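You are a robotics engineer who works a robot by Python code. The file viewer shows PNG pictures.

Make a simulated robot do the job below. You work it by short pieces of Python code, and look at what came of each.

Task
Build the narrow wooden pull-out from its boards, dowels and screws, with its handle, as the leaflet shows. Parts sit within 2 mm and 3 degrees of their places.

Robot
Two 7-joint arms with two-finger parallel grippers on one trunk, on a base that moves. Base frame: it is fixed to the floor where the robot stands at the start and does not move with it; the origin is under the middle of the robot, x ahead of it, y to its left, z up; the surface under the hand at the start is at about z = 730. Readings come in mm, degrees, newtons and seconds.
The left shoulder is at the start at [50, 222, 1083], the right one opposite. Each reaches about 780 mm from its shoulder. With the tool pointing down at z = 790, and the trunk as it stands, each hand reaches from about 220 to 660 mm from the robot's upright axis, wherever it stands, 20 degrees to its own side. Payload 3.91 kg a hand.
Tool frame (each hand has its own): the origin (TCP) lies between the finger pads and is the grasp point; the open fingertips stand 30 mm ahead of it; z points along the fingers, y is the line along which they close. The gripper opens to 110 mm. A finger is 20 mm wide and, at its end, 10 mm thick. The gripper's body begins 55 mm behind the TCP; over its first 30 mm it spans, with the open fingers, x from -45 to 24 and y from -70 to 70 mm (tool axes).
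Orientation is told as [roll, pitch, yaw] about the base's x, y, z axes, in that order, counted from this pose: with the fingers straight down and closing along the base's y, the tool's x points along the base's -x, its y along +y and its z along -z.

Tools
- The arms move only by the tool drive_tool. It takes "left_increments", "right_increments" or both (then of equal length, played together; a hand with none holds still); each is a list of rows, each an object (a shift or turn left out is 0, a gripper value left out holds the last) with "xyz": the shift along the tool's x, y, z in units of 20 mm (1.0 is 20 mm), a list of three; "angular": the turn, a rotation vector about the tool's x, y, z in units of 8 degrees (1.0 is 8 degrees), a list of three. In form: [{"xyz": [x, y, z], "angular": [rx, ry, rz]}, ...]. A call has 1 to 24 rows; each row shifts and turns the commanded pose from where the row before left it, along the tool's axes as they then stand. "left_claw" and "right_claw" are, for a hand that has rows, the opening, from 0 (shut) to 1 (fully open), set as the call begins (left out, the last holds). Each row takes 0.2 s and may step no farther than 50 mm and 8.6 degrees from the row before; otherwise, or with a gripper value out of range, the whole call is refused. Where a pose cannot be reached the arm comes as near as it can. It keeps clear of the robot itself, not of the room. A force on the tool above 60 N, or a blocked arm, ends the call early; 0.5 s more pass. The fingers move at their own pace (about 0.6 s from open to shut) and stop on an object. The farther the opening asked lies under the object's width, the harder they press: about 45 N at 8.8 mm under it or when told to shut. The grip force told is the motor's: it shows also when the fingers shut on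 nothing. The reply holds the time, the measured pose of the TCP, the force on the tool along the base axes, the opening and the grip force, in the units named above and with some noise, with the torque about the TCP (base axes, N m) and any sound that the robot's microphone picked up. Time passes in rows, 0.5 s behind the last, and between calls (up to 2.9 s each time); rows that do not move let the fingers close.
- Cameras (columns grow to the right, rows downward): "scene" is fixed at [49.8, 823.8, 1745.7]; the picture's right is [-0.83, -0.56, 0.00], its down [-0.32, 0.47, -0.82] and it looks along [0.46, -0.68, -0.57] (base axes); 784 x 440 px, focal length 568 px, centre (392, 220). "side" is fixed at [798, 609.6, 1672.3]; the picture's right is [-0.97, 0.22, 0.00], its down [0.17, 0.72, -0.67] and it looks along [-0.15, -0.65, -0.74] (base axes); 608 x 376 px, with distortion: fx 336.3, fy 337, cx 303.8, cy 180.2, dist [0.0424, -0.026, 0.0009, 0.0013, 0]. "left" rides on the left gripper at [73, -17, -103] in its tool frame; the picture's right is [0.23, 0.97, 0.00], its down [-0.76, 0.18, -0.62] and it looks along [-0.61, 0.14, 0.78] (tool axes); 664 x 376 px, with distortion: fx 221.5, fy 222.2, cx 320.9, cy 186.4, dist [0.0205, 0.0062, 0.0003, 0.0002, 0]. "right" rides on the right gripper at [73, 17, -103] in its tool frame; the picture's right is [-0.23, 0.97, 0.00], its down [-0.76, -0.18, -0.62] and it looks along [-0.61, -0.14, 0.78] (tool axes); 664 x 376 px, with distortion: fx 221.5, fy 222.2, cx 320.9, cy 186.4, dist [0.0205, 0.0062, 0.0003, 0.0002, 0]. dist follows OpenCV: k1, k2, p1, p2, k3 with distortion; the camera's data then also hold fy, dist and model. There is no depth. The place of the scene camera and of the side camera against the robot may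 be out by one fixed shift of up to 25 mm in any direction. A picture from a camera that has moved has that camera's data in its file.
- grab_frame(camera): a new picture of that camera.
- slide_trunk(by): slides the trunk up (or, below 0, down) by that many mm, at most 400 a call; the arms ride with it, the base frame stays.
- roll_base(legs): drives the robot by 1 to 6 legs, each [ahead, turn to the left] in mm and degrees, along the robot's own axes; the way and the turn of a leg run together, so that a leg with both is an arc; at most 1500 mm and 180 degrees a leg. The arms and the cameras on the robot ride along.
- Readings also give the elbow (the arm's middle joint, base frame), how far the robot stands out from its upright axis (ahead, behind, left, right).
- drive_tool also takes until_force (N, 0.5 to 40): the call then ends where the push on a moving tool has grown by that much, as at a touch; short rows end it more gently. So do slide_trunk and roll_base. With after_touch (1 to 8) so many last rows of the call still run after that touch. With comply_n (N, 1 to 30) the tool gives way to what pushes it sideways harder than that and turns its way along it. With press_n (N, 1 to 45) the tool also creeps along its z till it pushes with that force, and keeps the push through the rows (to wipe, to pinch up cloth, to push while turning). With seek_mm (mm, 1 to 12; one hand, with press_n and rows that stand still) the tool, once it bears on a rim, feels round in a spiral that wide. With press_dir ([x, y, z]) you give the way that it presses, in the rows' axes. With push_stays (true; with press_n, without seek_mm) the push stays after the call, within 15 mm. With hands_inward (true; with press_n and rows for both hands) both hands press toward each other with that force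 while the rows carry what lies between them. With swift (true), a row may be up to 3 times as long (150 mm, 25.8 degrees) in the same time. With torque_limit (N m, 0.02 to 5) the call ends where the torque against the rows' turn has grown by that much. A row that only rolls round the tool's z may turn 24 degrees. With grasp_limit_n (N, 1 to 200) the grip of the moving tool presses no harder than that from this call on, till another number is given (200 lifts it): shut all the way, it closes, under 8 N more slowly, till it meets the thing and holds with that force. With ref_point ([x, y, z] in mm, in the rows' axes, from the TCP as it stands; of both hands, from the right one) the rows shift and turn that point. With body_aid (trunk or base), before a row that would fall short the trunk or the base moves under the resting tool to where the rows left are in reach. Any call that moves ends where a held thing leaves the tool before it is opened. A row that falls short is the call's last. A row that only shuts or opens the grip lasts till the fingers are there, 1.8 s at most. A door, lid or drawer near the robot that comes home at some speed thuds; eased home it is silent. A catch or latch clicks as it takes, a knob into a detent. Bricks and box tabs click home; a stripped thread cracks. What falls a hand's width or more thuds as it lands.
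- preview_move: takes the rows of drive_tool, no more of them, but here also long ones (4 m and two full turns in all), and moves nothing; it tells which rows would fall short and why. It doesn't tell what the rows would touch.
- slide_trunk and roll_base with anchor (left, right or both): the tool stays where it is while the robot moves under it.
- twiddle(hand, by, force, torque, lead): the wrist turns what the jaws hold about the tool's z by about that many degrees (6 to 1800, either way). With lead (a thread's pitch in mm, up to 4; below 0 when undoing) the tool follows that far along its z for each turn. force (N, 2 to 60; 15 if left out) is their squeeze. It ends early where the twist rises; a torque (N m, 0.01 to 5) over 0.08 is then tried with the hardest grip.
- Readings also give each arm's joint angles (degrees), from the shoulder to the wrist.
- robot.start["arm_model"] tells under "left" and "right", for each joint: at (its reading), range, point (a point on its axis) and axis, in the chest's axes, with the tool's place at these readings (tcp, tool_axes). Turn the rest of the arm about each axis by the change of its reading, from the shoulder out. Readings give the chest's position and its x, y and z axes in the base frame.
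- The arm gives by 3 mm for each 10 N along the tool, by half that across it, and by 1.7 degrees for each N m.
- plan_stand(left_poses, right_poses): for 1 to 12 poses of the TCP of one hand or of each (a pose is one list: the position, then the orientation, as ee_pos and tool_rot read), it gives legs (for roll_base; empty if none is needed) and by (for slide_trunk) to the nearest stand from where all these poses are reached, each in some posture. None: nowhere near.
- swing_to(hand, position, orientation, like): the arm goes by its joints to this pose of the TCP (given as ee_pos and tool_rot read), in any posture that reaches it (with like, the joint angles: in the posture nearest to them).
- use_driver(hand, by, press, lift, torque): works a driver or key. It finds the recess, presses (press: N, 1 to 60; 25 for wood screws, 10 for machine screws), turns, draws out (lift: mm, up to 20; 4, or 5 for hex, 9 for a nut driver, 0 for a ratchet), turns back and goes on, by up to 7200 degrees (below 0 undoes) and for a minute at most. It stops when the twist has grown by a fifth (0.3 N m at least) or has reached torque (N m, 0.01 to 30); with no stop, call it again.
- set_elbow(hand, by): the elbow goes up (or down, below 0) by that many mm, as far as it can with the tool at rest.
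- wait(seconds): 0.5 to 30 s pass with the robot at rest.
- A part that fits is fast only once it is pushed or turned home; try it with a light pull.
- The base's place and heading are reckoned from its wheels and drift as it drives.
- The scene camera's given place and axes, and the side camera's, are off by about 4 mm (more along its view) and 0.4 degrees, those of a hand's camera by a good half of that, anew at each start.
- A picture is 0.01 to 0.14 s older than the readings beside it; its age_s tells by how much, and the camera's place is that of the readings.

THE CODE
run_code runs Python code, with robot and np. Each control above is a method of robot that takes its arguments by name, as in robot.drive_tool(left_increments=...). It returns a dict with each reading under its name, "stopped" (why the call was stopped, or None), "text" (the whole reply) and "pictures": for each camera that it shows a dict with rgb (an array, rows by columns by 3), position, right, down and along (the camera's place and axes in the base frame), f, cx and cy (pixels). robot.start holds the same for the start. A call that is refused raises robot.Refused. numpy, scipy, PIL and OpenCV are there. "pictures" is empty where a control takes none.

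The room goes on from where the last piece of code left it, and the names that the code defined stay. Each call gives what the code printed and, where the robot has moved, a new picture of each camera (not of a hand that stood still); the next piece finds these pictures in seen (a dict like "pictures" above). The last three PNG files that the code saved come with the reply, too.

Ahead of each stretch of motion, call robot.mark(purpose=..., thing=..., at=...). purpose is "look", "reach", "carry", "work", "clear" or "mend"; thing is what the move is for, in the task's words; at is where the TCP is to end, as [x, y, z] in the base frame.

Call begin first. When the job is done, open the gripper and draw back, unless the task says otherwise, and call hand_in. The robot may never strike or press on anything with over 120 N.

Request:
begin()

```text
The code runs in /workdir/runs/start0.
t: 0.0
left_ee_pos: [333.8, 226.3, 1006.1]
left_tool_rot: [0.0, -0.1, 0.2]
left_ft_force: [0.1, 0.2, 0.7]
left_ft_torque: [0.0, -0.02, -0.02]
left_grip_width: 109.9
left_grasp_force: 0.1
left_joint angles: [-27.5, 128.8, 41.7, 125.0, 122.3, -77.0, 54.1]
left_elbow: [154.2, 444.1, 1248.5]
right_ee_pos: [458.4, -69.8, 997.8]
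right_tool_rot: [-0.1, 0.0, 0.0]
right_ft_force: [0.0, 0.0, 0.1]
right_ft_torque: [0.02, -0.03, -0.01]
right_grip_width: 109.9
right_grasp_force: 0.0
right_joint angles: [91.6, 21.5, -72.3, 87.8, -89.2, 108.4, -113.3]
right_elbow: [333.8, -314.2, 1098.7]
trunk travel left (down, up): [-325.0, 157.0]
robot x, y, heading: [1.2, 3.7, 0.1]
stands out: [505.0, 293.0, 518.0, 381.0]
chest position: [0.8, -0.2, 1083.4]
chest axes: [[1.0, 0.0, 0.0], [0.0, 1.0, 0.0], [0.0, 0.0, 1.0]]
at 0 s; pictures: scene, right, left, side
```

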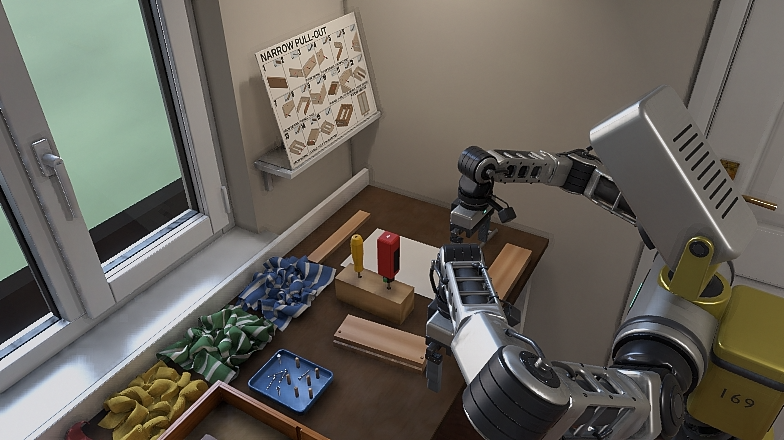

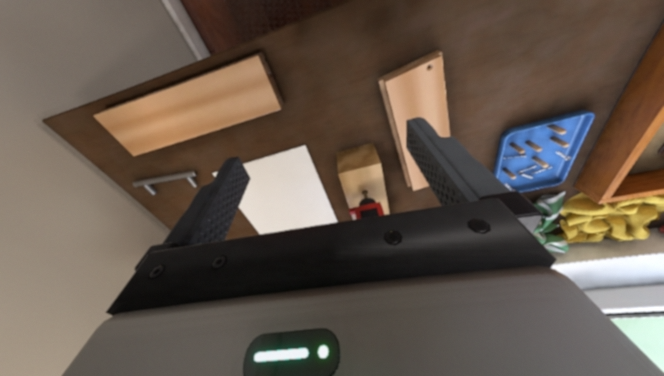

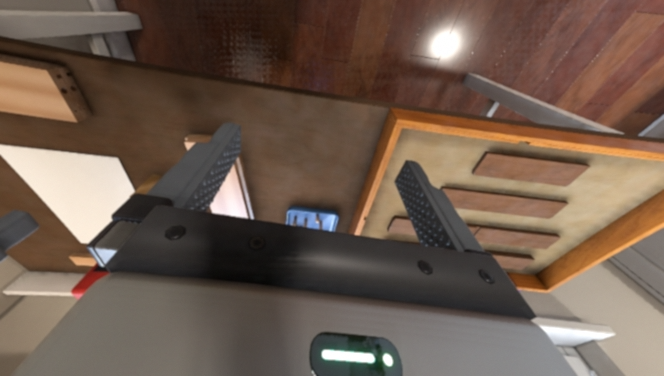

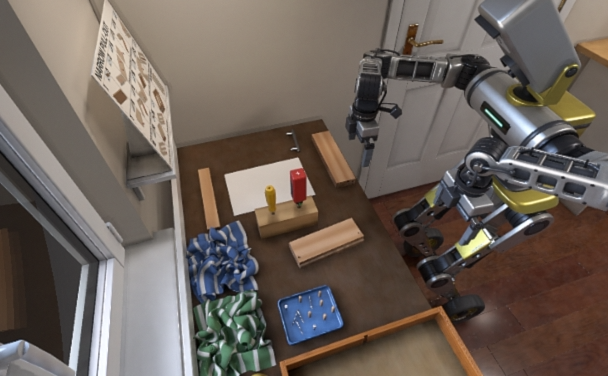

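```python
import numpy as np, cv2, json
from PIL import Image
print(robot.start.keys())
for k,v in robot.start.items():
    if k not in('pictures','text'): print(k, v)
P=robot.start['pictures']
for k,v in P.items():
    print(k,{a:(b if a!='rgb' else b.shape) for a,b in v.items()})
def crop(img,x0,y0,x1,y1,s,name):
    im=Image.fromarray(img[y0:y1,x0:x1]).resize((int((x1-x0)*s),int((y1-y0)*s)),Image.LANCZOS); im.save(name)
crop(P['scene']['rgb'],240,0,400,180,6,'a.png')
crop(P['side']['rgb'],170,100,400,370,4,'b.png')
crop(P['scene']['rgb'],230,190,560,430,4,'c.png')
```

```text
dict_keys(['stopped', 'text', 't', 'left_ee_pos', 'left_tool_rot', 'left_ft_force', 'left_ft_torque', 'left_grip_width', 'left_grasp_force', 'left_joint angles', 'left_elbow', 'right_ee_pos', 'right_tool_rot', 'right_ft_force', 'right_ft_torque', 'right_grip_width', 'right_grasp_force', 'right_joint angles', 'right_elbow', 'trunk travel left (down, up)', 'robot x, y, heading', 'stands out', 'chest position', 'chest axes', 'pictures', 'arm_model'])
stopped None
t 0.0
left_ee_pos [333.8, 226.3, 1006.1]
left_tool_rot [0.0, -0.1, 0.2]
left_ft_force [0.1, 0.2, 0.7]
left_ft_torque [0.0, -0.02, -0.02]
left_grip_width 109.9
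left_grasp_force 0.1
left_joint angles [-27.5, 128.8, 41.7, 125.0, 122.3, -77.0, 54.1]
left_elbow [154.2, 444.1, 1248.5]
right_ee_pos [458.4, -69.8, 997.8]
right_tool_rot [-0.1, 0.0, 0.0]
right_ft_force [0.0, 0.0, 0.1]
right_ft_torque [0.02, -0.03, -0.01]
right_grip_width 109.9
right_grasp_force 0.0
right_joint angles [91.6, 21.5, -72.3, 87.8, -89.2, 108.4, -113.3]
right_elbow [333.8, -314.2, 1098.7]
trunk travel left (down, up) [-325.0, 157.0]
robot x, y, heading [1.2, 3.7, 0.1]
stands out [505.0, 293.0, 518.0, 381.0]
chest position [0.8, -0.2, 1083.4]
chest axes [[1.0, 0.0, 0.0], [0.0, 1.0, 0.0], [0.0, 0.0, 1.0]]
arm_model {'left': {'at': [-27.46, 128.77, 41.67, 125.05, 122.3, -77.01, 54.11], 'range': [[-66.0, 170.0], [-23.0, 147.0], [-147.0, 147.0], [2.0, 144.0], [-164.0, 164.0], [-115.0, 115.0], [-172.0, 172.0]], 'point': [[50.0, 157.8, 0.0], [50.0, 222.2, 0.0], [75.8, 291.9, 49.6], [154.0, 446.0, 167.7], [221.8, 381.3, 157.4], [333.9, 226.8, 113.4], [334.0, 226.8, 58.4]], 'axis': [[0.0, -1.0, 0.0], [0.8873, 0.0, -0.4612], [-0.2888, -0.7797, -0.5556], [0.3214, 0.4677, -0.8234], [-0.5725, 0.7886, 0.2245], [-0.8093, -0.5874, -0.0005], [-0.0007, 0.0, 1.0]], 'slides': [False, False, False, False, False, False, False], 'tcp': [334.1, 226.8, -76.6], 'tool_axes': [[-1.0, -0.0014, -0.0007], [-0.0014, 1.0, 0.0], [0.0007, 0.0, -1.0]]}, 'right': {'at': [91.57, 21.46, -72.26, 87.79, -89.2, 108.38, -113.31], 'range': [[-66.0, 170.0], [-23.0, 147.0], [-147.0, 147.0], [2.0, 144.0], [-164.0, 164.0], [-115.0, 115.0], [-172.0, 172.0]], 'point': [[50.0, -157.8, 0.0], [50.0, -222.2, 0.0], [133.1, -254.9, 2.3], [333.7, -313.4, 13.9], [386.6, -241.0, 43.2], [460.2, -70.3, 104.9], [460.2, -70.4, 49.9]], 'axis': [[0.0, -1.0, 0.0], [0.0275, 0.0, -0.9996], [0.9303, -0.3658, 0.0256], [-0.1376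, -0.2836, 0.949], [0.3756, 0.8716, 0.3149], [-0.9183, 0.3958, -0.0001], [0.0, -0.0004, -1.0]], 'slides': [False, False, False, False, False, False, False], 'tcp': [460.2, -70.4, -85.1], 'tool_axes': [[-1.0, 0.0001, 0.0], [0.0001, 1.0, -0.0004], [0.0, -0.0004, -1.0]]}}
scene {'position': array([  49.8,  823.8, 1745.7]), 'right': array([-0.8254, -0.5646,  0.    ]), 'down': array([-0.3223,  0.4711, -0.8211]), 'along': array([ 0.4636, -0.6777, -0.5708]), 'f': 568.4, 'cx': 392.0, 'cy': 220.0, 'age_s': 0.036, 'rgb': (440, 784, 3)}
right {'position': array([ 388.6,  -51.5, 1101.7]), 'right': array([2.270e-01, 9.739e-01, 6.000e-04]), 'down': array([ 0.7621, -0.1779,  0.6225]), 'along': array([ 0.6064, -0.1409, -0.7826]), 'f': 221.5, 'cx': 320.9, 'cy': 186.4, 'fy': 222.2, 'dist': array([0.0205, 0.0062, 0.0003, 0.0002, 0.    ]), 'model': 'radial', 'age_s': 0.048, 'rgb': (376, 664, 3)}
left {'position': array([ 260.1,  209.3, 1111.3]), 'right': array([-0.2285,  0.9735,  0.0013]), 'down': array([0.7616, 0.1779, 0.6231]), 'along': array([ 0.6064,  0.1433, -0.7822]), 'f': 221.5, 'cx': 320.9, 'cy': 186.4, 'fy': 222.2, 'dist': array([0.0205, 0.0062, 0.0003, 0.0002, 0.    ]), 'model': 'radial', 'age_s': 0.039, 'rgb': (376, 664, 3)}
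side {'position': array([ 798. ,  609.6, 1672.3]), 'right': array([-0.9746,  0.2241,  0.    ]), 'down': array([ 0.1659,  0.7217, -0.672 ]), 'along': array([-0.1506, -0.6549, -0.7406]), 'f': 336.3, 'cx': 303.8, 'cy': 180.2, 'fy': 337.0, 'dist': array([ 0.0424, -0.026 ,  0.0009,  0.0013,  0.    ]), 'model': 'radial', 'age_s': 0.021, 'rgb': (376, 608, 3)}
at 0 s; pictures: a.png, b.png, c.png
```

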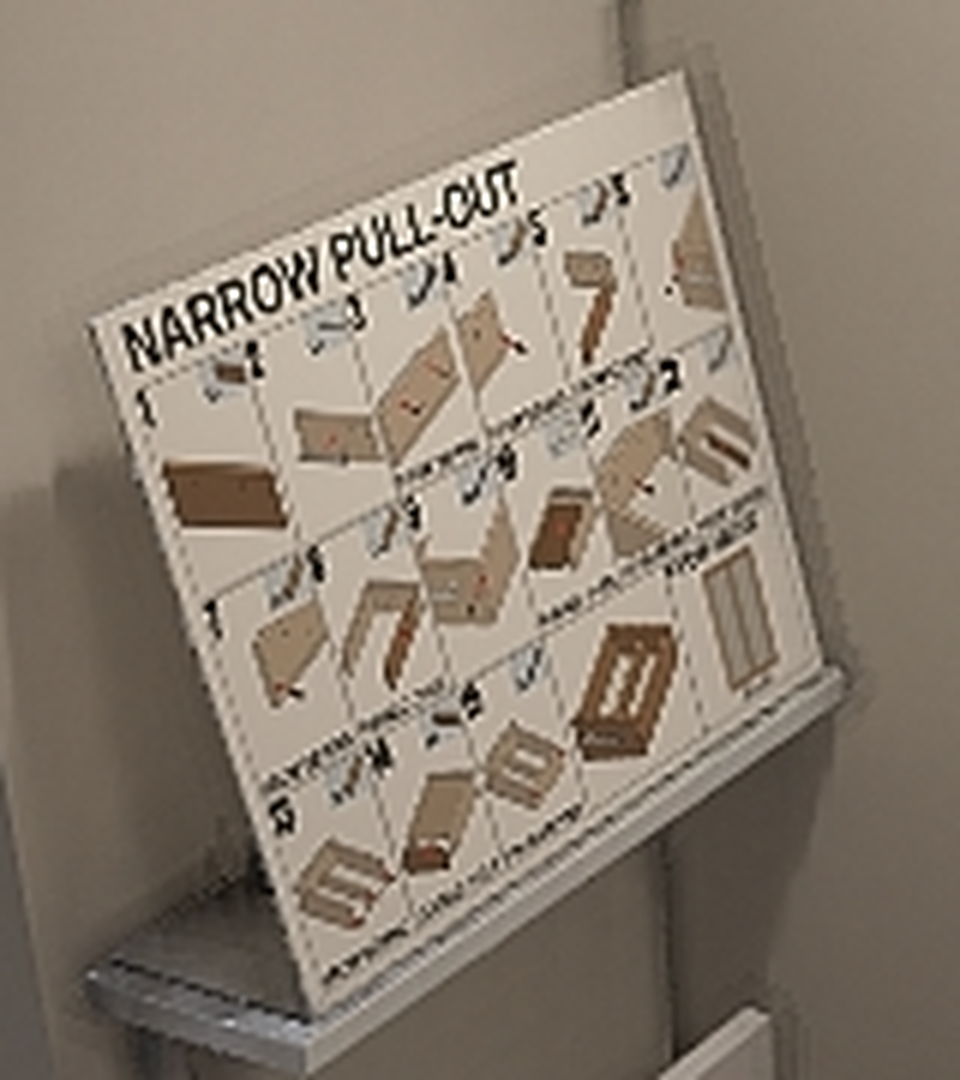

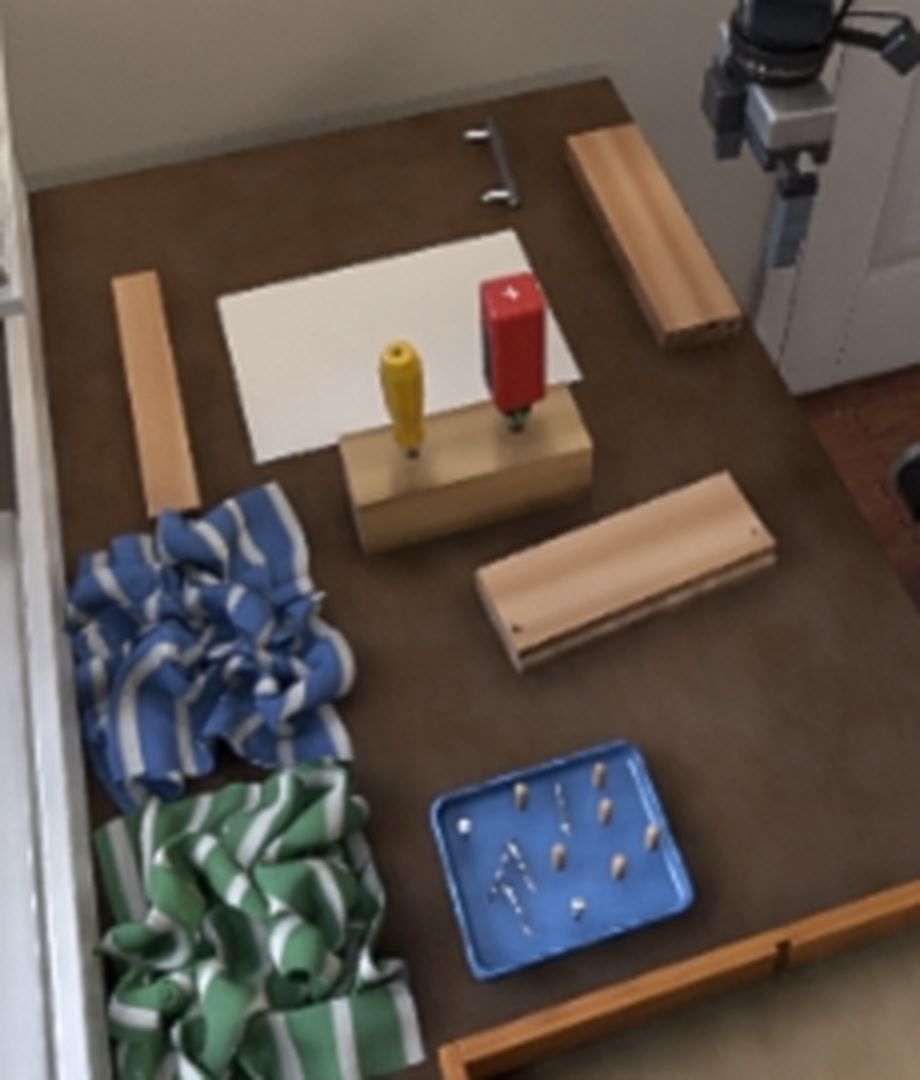

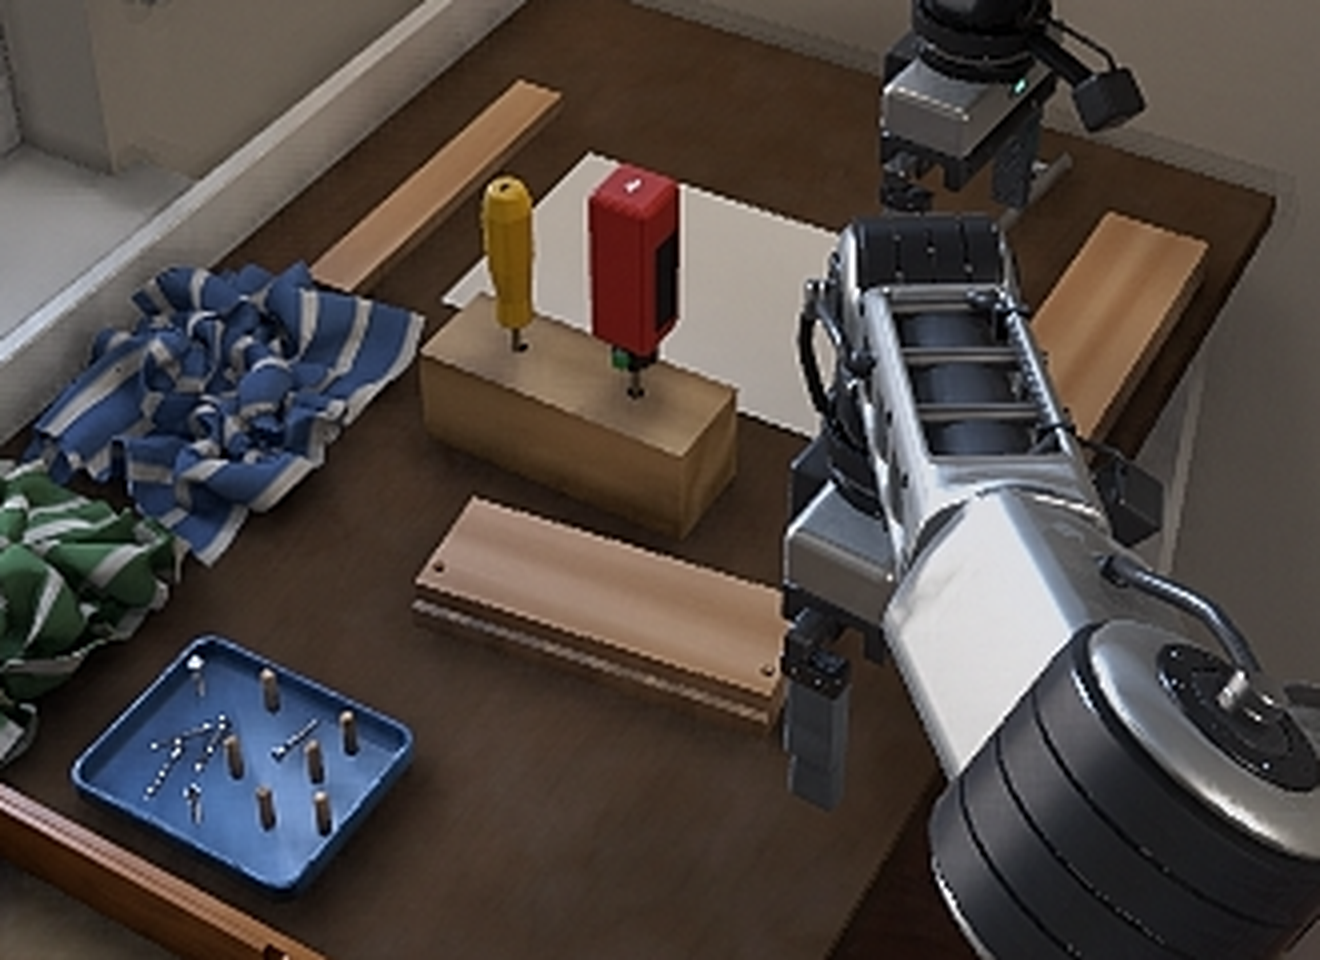

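```python
from scipy.spatial.transform import Rotation as Rot
from scipy.optimize import least_squares
np.set_printoptions(precision=2,suppress=True,linewidth=160)
def K_(c): return np.array([[c['f'],0,c['cx']],[0,c.get('fy',c['f']),c['cy']],[0,0,1.]])
def D_(c): return np.array(c.get('dist',np.zeros(5)),float)
def Rc(c): return np.array([c['right'],c['down'],c['along']],float)
def ray(c,u,v):
    p=cv2.undistortPoints(np.array([[[u,v]]],float),K_(c),D_(c))[0,0]
    d=Rc(c).T@np.array([p[0],p[1],1.]); return np.array(c['position'],float),d/np.linalg.norm(d)
def proj(c,X):
    X=np.atleast_2d(np.array(X,float)); Y=(X-c['position'])@Rc(c).T
    uv,_=cv2.projectPoints(Y.reshape(-1,1,3),np.zeros(3),np.zeros(3),K_(c),D_(c)); return uv.reshape(-1,2)
def onz(c,u,v,z):
    o,d=ray(c,u,v); return o+d*(z-o[2])/d[2]
def onplane(c,u,v,p0,n):
    o,d=ray(c,u,v); return o+d*np.dot(np.array(p0)-o,n)/np.dot(d,n)
def tri(*obs):
    A=np.zeros((3,3));b=np.zeros(3);rs=[]
    for c,u,v in obs:
        o,d=ray(c,u,v);M=np.eye(3)-np.outer(d,d);A+=M;b+=M@o;rs.append((o,M))
    X=np.linalg.solve(A,b); return X,[round(float(np.linalg.norm(M@(X-o))),1) for o,M in rs]
def avg(cam,n=8):
    fs=[robot.grab_frame(camera=cam) for _ in range(n)]
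    return fs
f=robot.grab_frame(camera='scene'); print(type(f), f.keys())
```

```text
<class 'dict'> dict_keys(['stopped', 'text', 'taken', 'pictures'])
at 0 s; pictures: none, as the robot has not moved
```

```python
def grab(cam,n=1):
    fs=[robot.grab_frame(camera=cam)['pictures'][cam] for _ in range(n)]
    c=dict(fs[-1]); 
    if n>1:
        c['rgbf']=np.mean([f['rgb'].astype(float) for f in fs],0); c['rgb']=np.clip(c['rgbf']+.5,0,255).astype(np.uint8)
        for k in('position','right','down','along'): c[k]=np.mean([f[k] for f in fs],0)
    return c
S0=grab('scene',10); D0=grab('side',10); R0=grab('right',6); L0=grab('left',6)
# leaflet corners scene
sc=np.array([[240+88/6,322/6],[240+683/6,70/6],[240+820/6,668/6],[240+312/6,1015/6]])-0.5
W,H=1500,1100
M=cv2.getPerspectiveTransform(sc.astype(np.float32),np.array([[0,0],[W,0],[W,H],[0,H]],np.float32))
Image.fromarray(cv2.warpPerspective(S0['rgb'],M,(W,H),flags=cv2.INTER_CUBIC)).save('a.png')
crop(D0['rgb'],70,0,200,200,5,'b.png')
crop(R0['rgb'],60,20,664,260,2.5,'c.png')
```

```text
at 0 s; pictures: a.png, b.png, c.png
```

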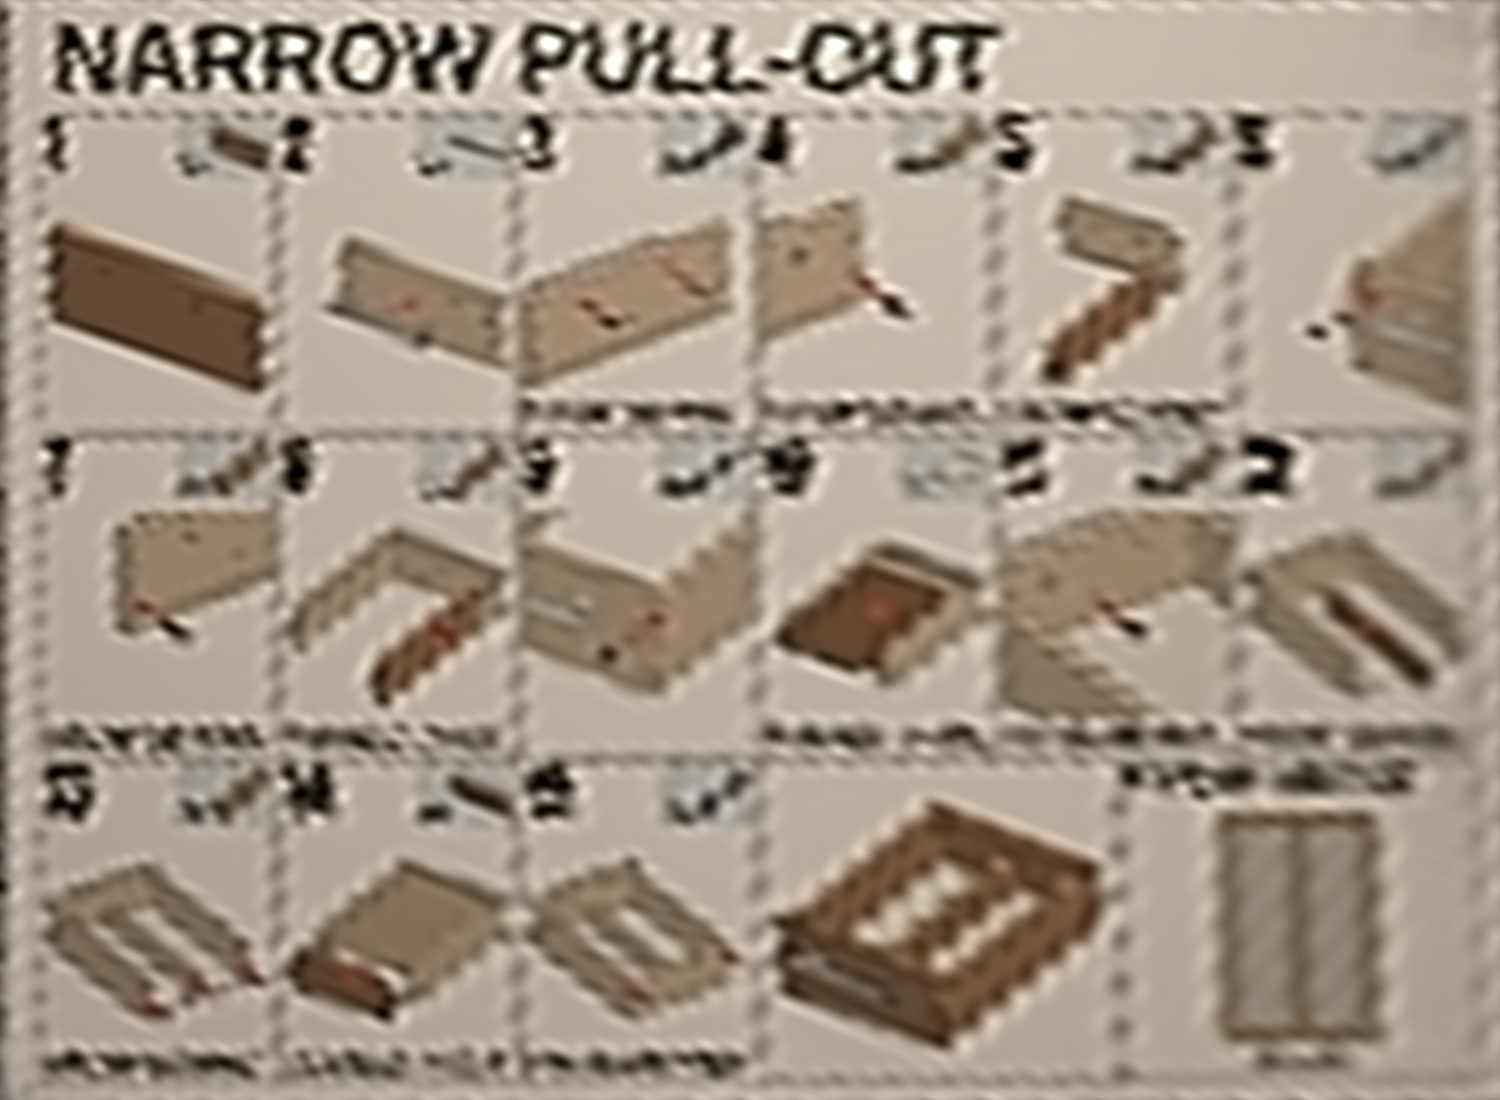

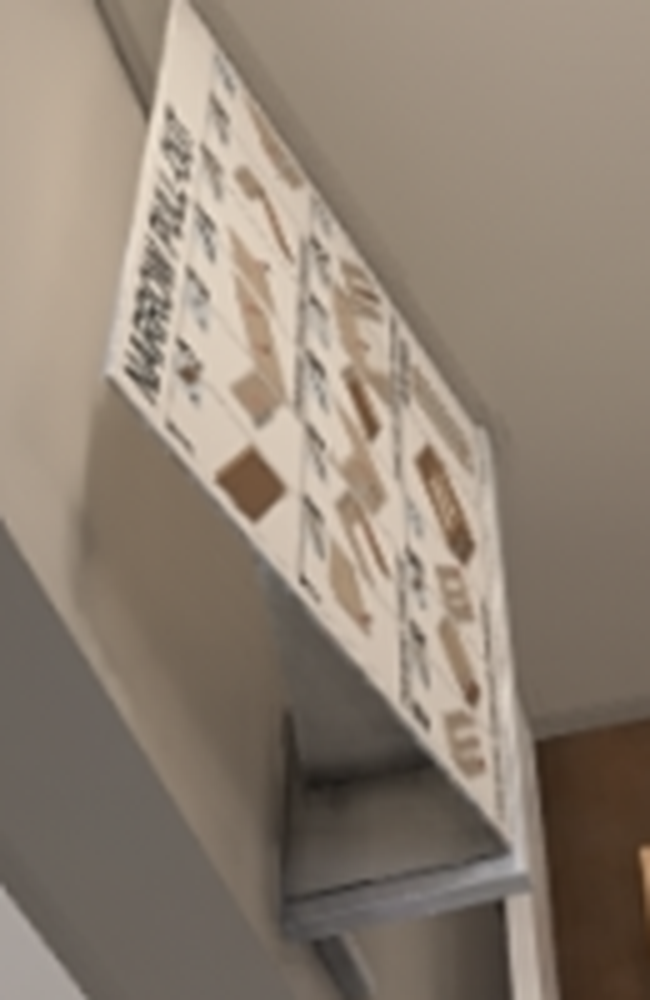

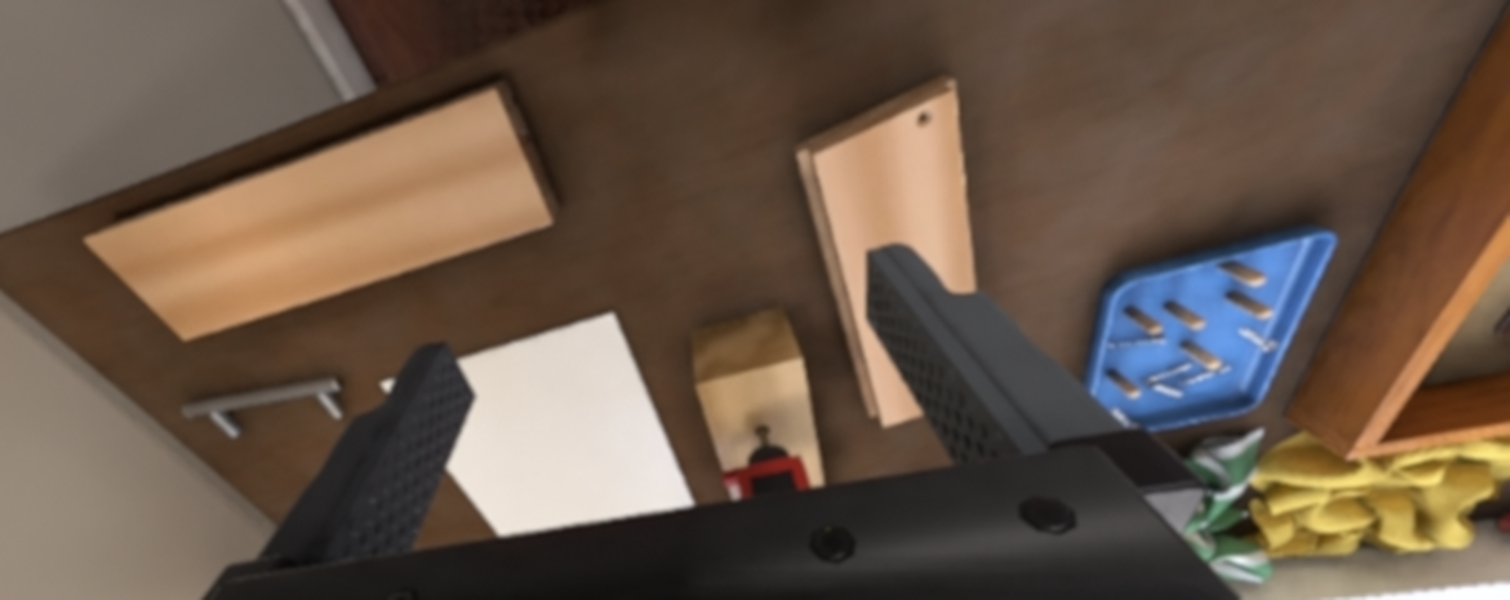

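```python
sd=np.array([[70+108/5,372/5],[70+180/5,-8/5],[70+484/5,428/5],[70+510/5,850/5]])-0.5
LC=[]
for a,b in zip(sc,sd):
    X,e=tri((S0,*a),(D0,*b)); LC.append(X); print(X,e)
LC=np.array(LC); print(np.linalg.norm(LC[1]-LC[0]),np.linalg.norm(LC[3]-LC[0]))
# things
def s_(x,y): return (230+x/4-.5,190+y/4-.5)
def d_(x,y): return (170+x/4-.5,100+y/4-.5)
def r_(x,y): return (60+x/2.5-.5,20+y/2.5-.5)
for nm,a,b in [('stack top far-left',(415,582),(519,652)),('stack top far-right',(474,497),(476,572)),('paper far right',(592,152),(217,298)),('paper far left',(442,300),(256,462)),
  ('div a',(522,80),(112,277)),('div b',(562,94),(156,270)),('side a',(1111,212),(567,138)),('side b',(1208,243),(636,124)),('table corner',(1274,198),(609,77)),('red top',(633,185),(512,293)),('yel top',(507,186),(399,352)),('block',(686,455),(592,449))]:
    print(nm,*tri((S0,*s_(*a)),(D0,*d_(*b))))
print('R cam')
for nm,p,z in [('paper near left',(613,312),730),('side top',(85,239),762),('side top',(186,339),762),('side top',(553,221),762),('side top',(498,86),762),('handle',(185,410),735),('handle',(338,384),735),('stack',(810,155),762),('stack',(953,88),762),('stack',(884,426),762)]:
    print(nm,onz(R0,*r_(*p),z))
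crop(L0['rgb'],0,20,330,290,4,'a.png')
crop(L0['rgb'],330,60,664,320,4,'b.png')
```

```text
[1082.82 -102.56 1298.73] [2.6, 2.6]
[1120.45 -539.64 1295.85] [1.7, 1.7]
[1038.1  -533.57 1003.55] [2.7, 2.7]
[1009.5  -107.98  999.  ] [0.6, 0.6]
438.7081261891825 308.61061833027793
stack top far-left [699.58 120.3  755.68] [0.4, 0.4]
stack top far-right [717.19  42.13 751.78] [1.0, 1.0]
paper far right [ 900.47 -339.18  715.47] [0.6, 0.6]
paper far left [ 880.27 -128.44  719.39] [0.1, 0.1]
div a [ 997.04 -378.35  726.08] [0.6, 0.6]
div b [ 954.24 -374.35  730.6 ] [0.2, 0.2]
side a [ 519.79 -459.25  745.81] [0.6, 0.6]
side b [ 444.57 -457.9   751.47] [1.0, 1.0]
table corner [ 439.21 -583.74  717.26] [1.9, 1.9]
red top [663.77 -56.6  955.22] [0.6, 0.6]
yel top [751.47 -47.62 922.86] [0.1, 0.1]
block [606.02 -26.1  792.1 ] [1.8, 1.8]
R cam
paper near left [ 572.49 -125.14  730.  ]
side top [ 437.98 -418.85  762.  ]
side top [ 510.61 -412.78  762.  ]
side top [ 489.25 -137.77  762.  ]
side top [ 416.03 -142.08  762.  ]
handle [ 577.49 -491.35  735.  ]
handle [ 582.05 -356.21  735.  ]
stack [487.43  16.78 762.  ]
stack [472.26  91.33 762.  ]
stack [701.84  62.86 762.  ]
at 0 s; pictures: a.png, b.png
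```

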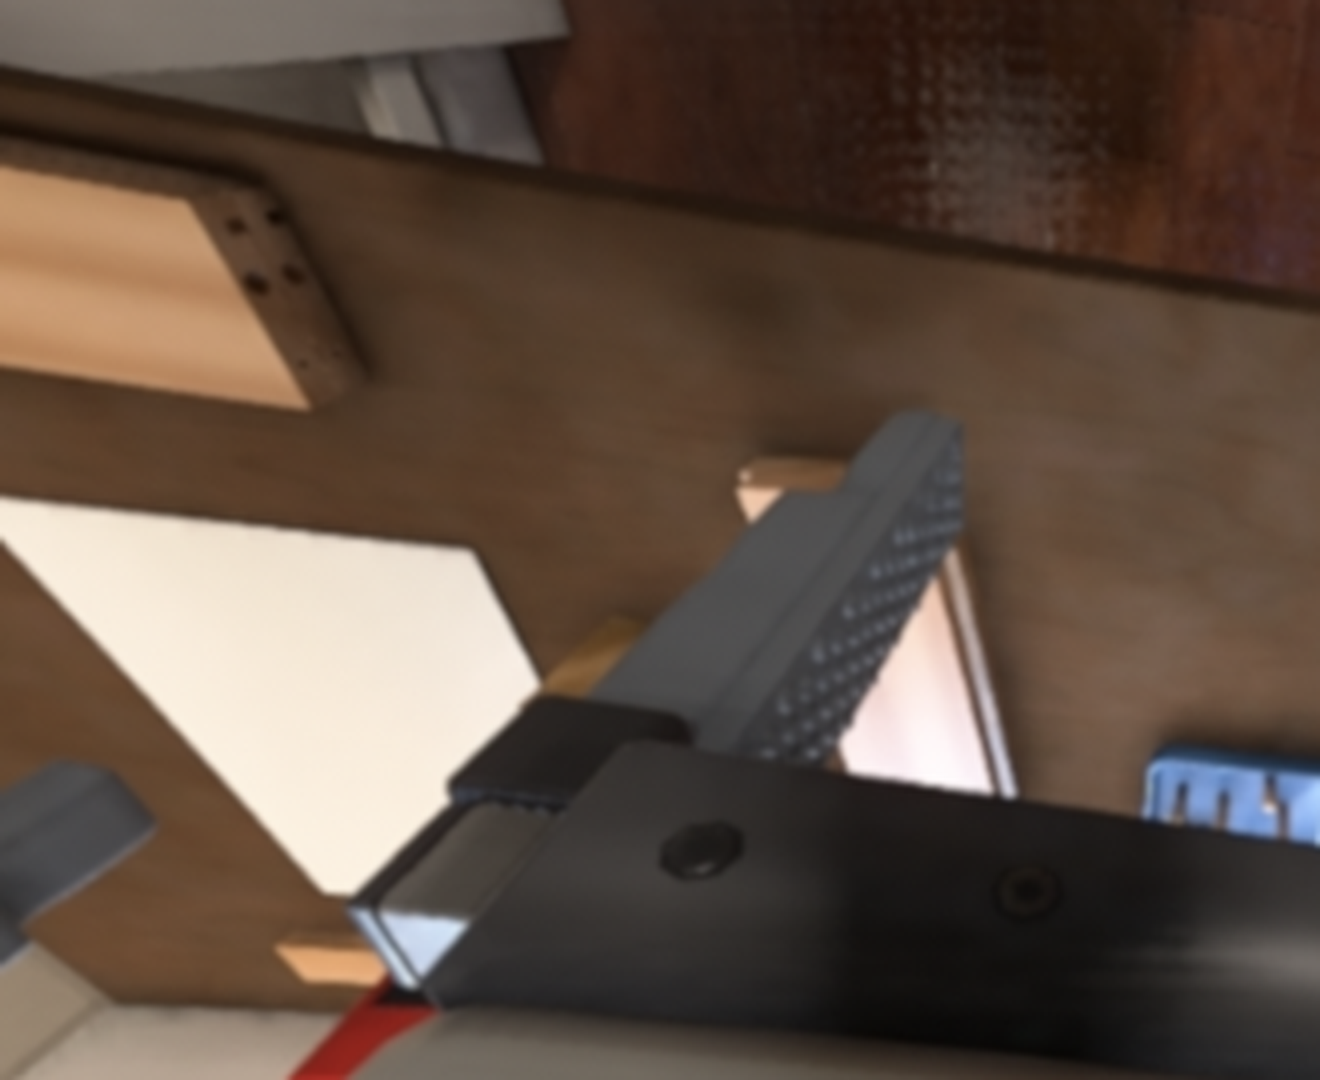

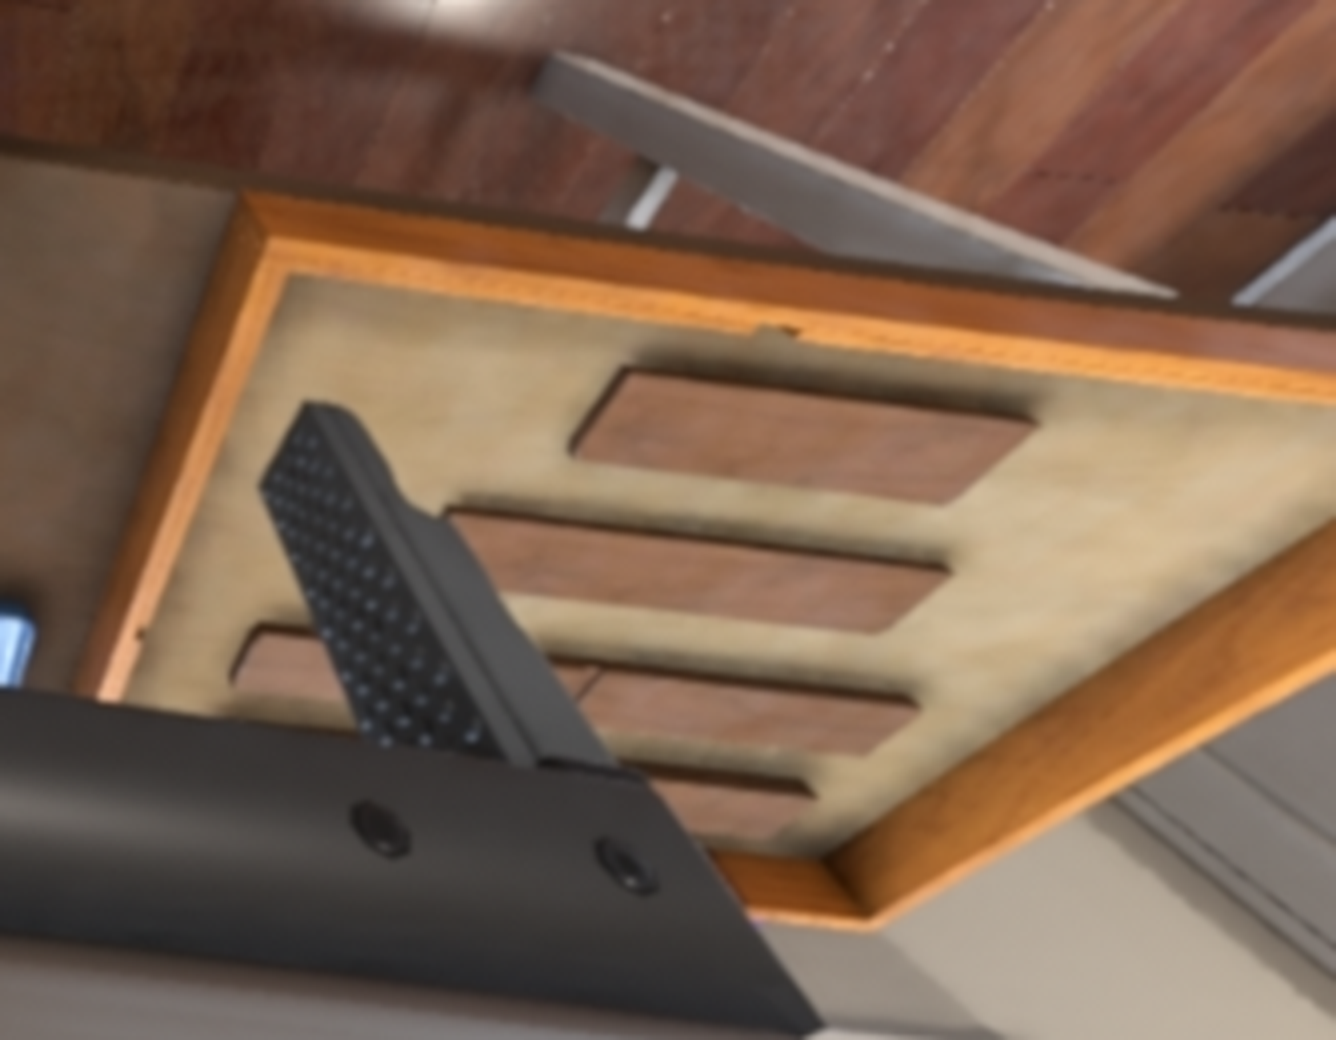

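```python
from PIL import ImageDraw
def ortho(c,x0,x1,y0,y1,z,s=1.5,grid=50,name=None,gain=1.0):
    # picture up = +x, right = -y
    H=int((x1-x0)*s);W=int((y1-y0)*s)
    xs=x1-(np.arange(H)+.5)/s; ys=y1-(np.arange(W)+.5)/s
    X=np.stack([np.repeat(xs,W),np.tile(ys,H),np.full(H*W,z)],1)
    uv=projf(c,X).reshape(H,W,2).astype(np.float32)
    im=cv2.remap(c.get('rgbf',c['rgb']).astype(np.float32),uv[...,0],uv[...,1],cv2.INTER_CUBIC)
    im=Image.fromarray(np.clip(im*gain,0,255).astype(np.uint8))
    if grid:
        d=ImageDraw.Draw(im,'RGBA')
        for x in np.arange(np.ceil(x0/grid)*grid,x1,grid):
            d.line([(0,(x1-x)*s),(W,(x1-x)*s)],fill=(0,255,255,70)); d.text((2,(x1-x)*s),'%g'%x,fill=(255,255,0,255))
        for y in np.arange(np.ceil(y0/grid)*grid,y1,grid):
            d.line([((y1-y)*s,0),((y1-y)*s,H)],fill=(0,255,255,70)); d.text(((y1-y)*s+2,2),'%g'%y,fill=(255,255,0,255))
    if name: im.save(name)
    return im
def projf(c,X):
    Y=(np.atleast_2d(np.array(X,float))-c['position'])@Rc(c).T
    z=np.where(Y[:,2]>1,Y[:,2],np.nan)
    x=Y[:,0]/z;y=Y[:,1]/z;k1,k2,p1,p2,k3=D_(c);r2=x*x+y*y;g=1+k1*r2+k2*r2*r2+k3*r2**3
    xd=x*g+2*p1*x*y+p2*(r2+2*x*x); yd=y*g+p1*(r2+2*y*y)+2*p2*x*y
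    o=np.stack([c['f']*xd+c['cx'],c.get('fy',c['f'])*yd+c['cy']],1); return np.nan_to_num(o,nan=-1e4)
ortho(D0,300,1100,-650,600,717,1.2,name='a.png',gain=1.3)
ortho(S0,300,1100,-650,600,717,1.2,name='b.png',gain=1.3)
ortho(R0,300,1100,-650,600,730,1.2,name='c.png',gain=1.1)
```

```text
at 0 s; pictures: a.png, b.png, c.png
```

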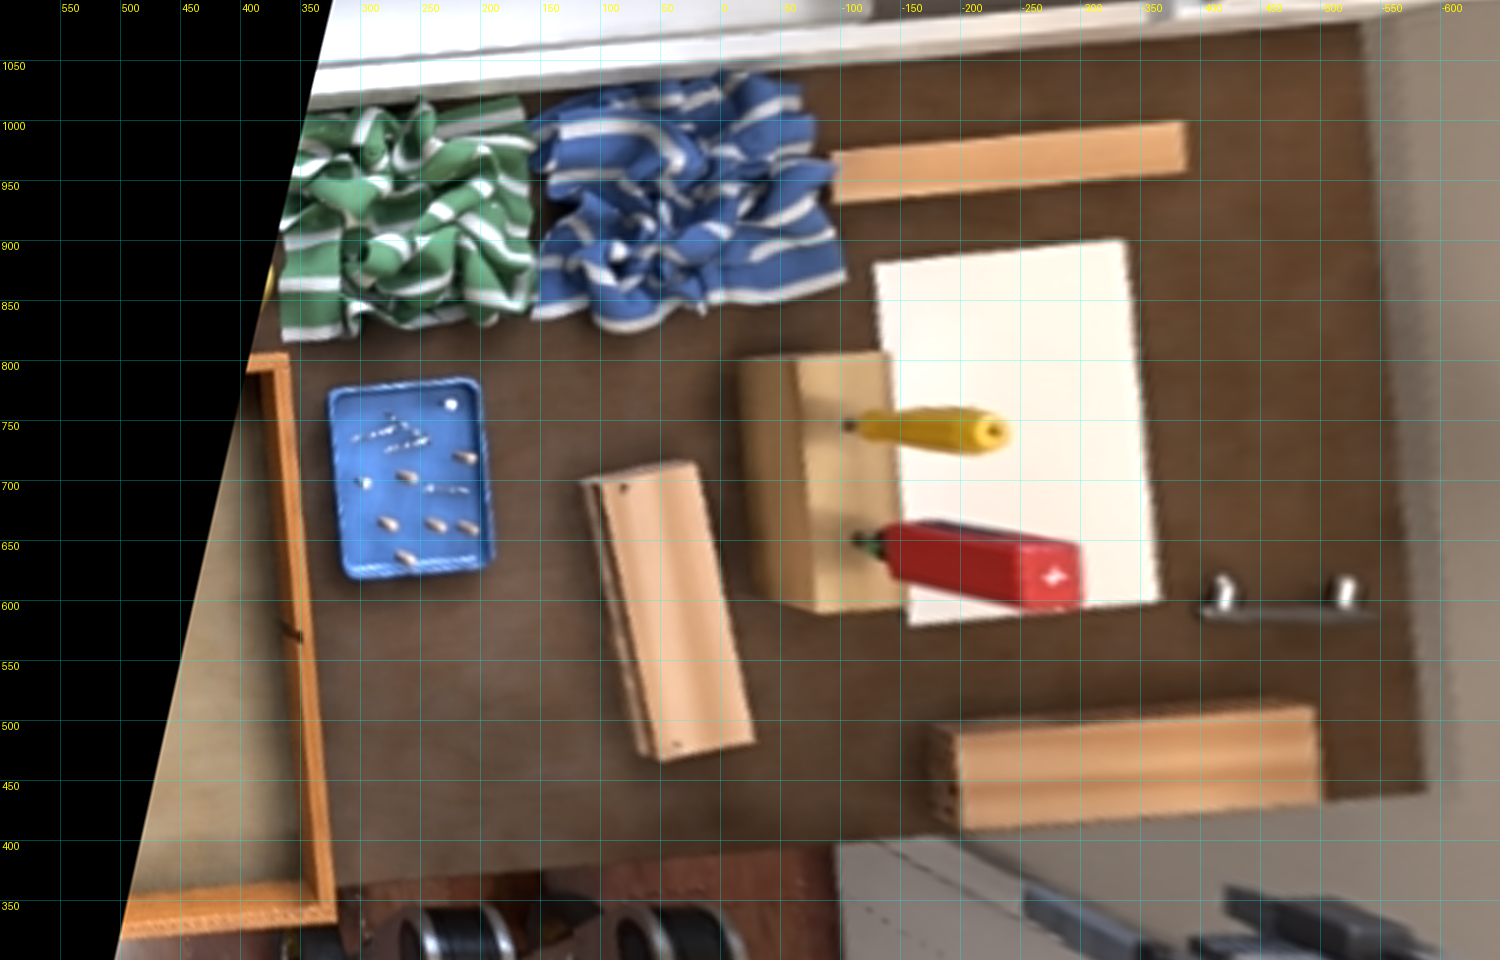

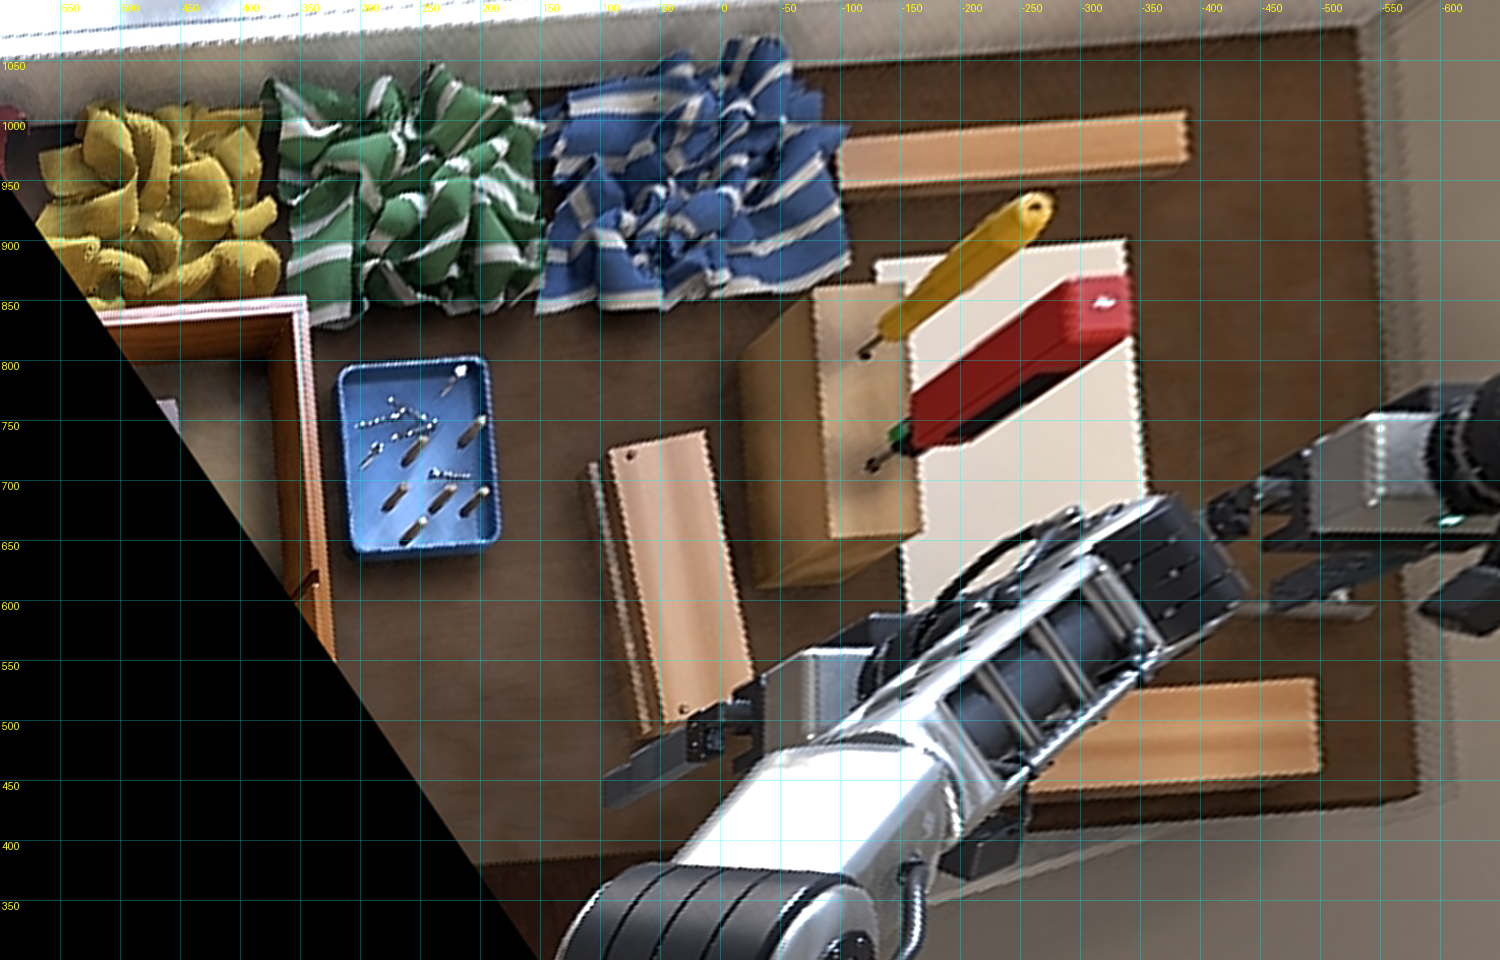

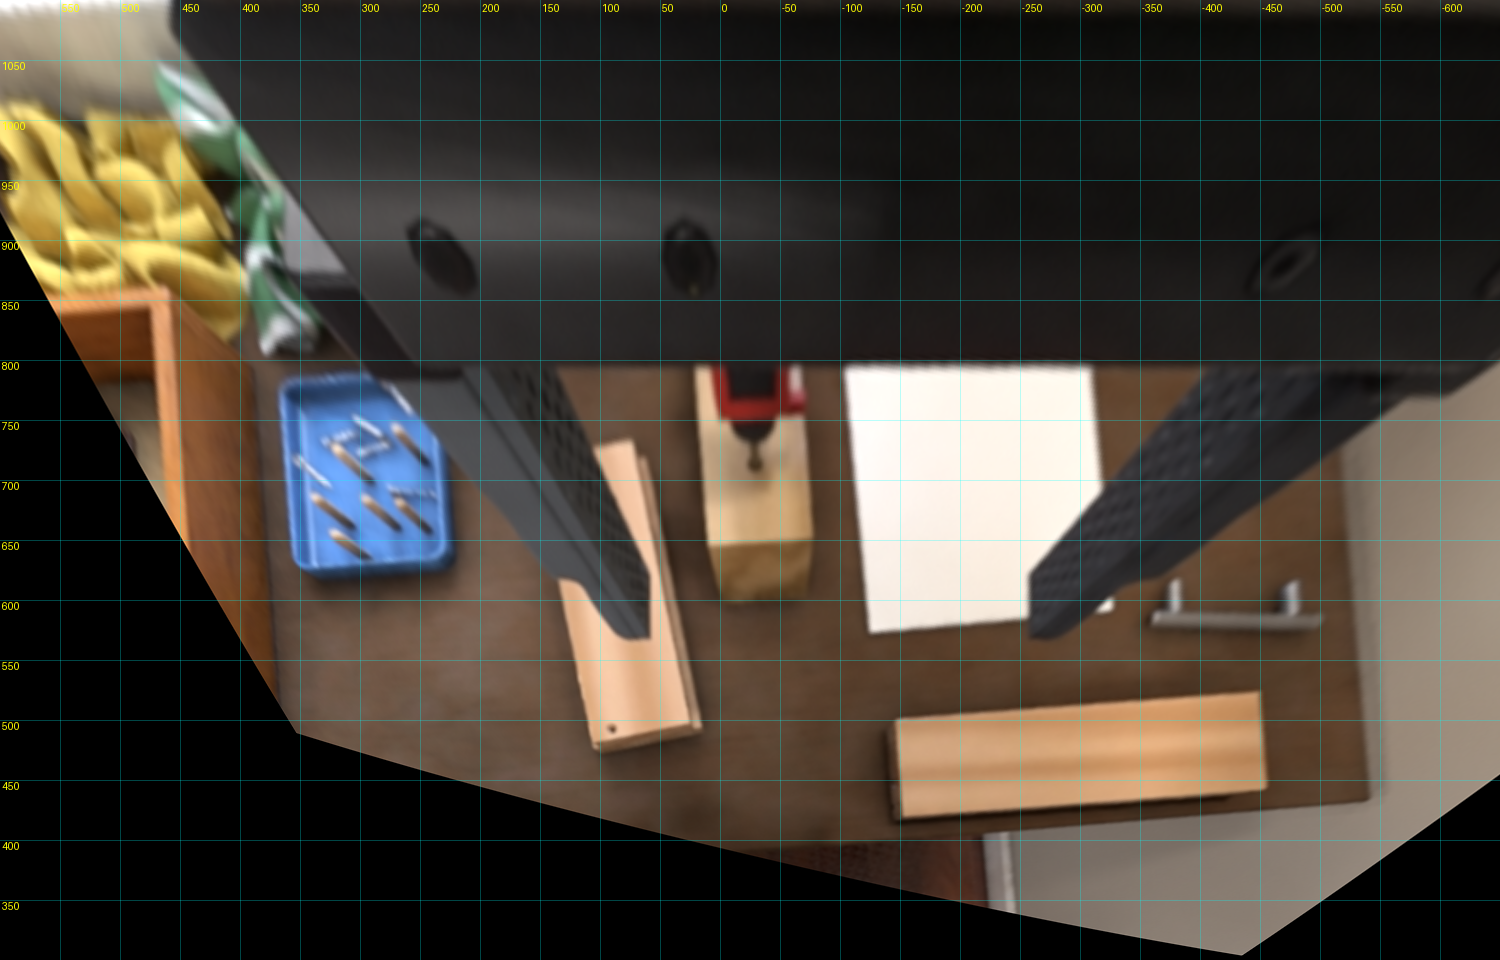

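```python
crop(D0['rgb'],340,0,608,376,3.2,'a.png')
crop(S0['rgb'],420,60,784,440,3,'b.png')
crop(L0['rgb'],0,0,664,160,2.2,'c.png')
```

```text
at 0 s; pictures: a.png, b.png, c.png
```

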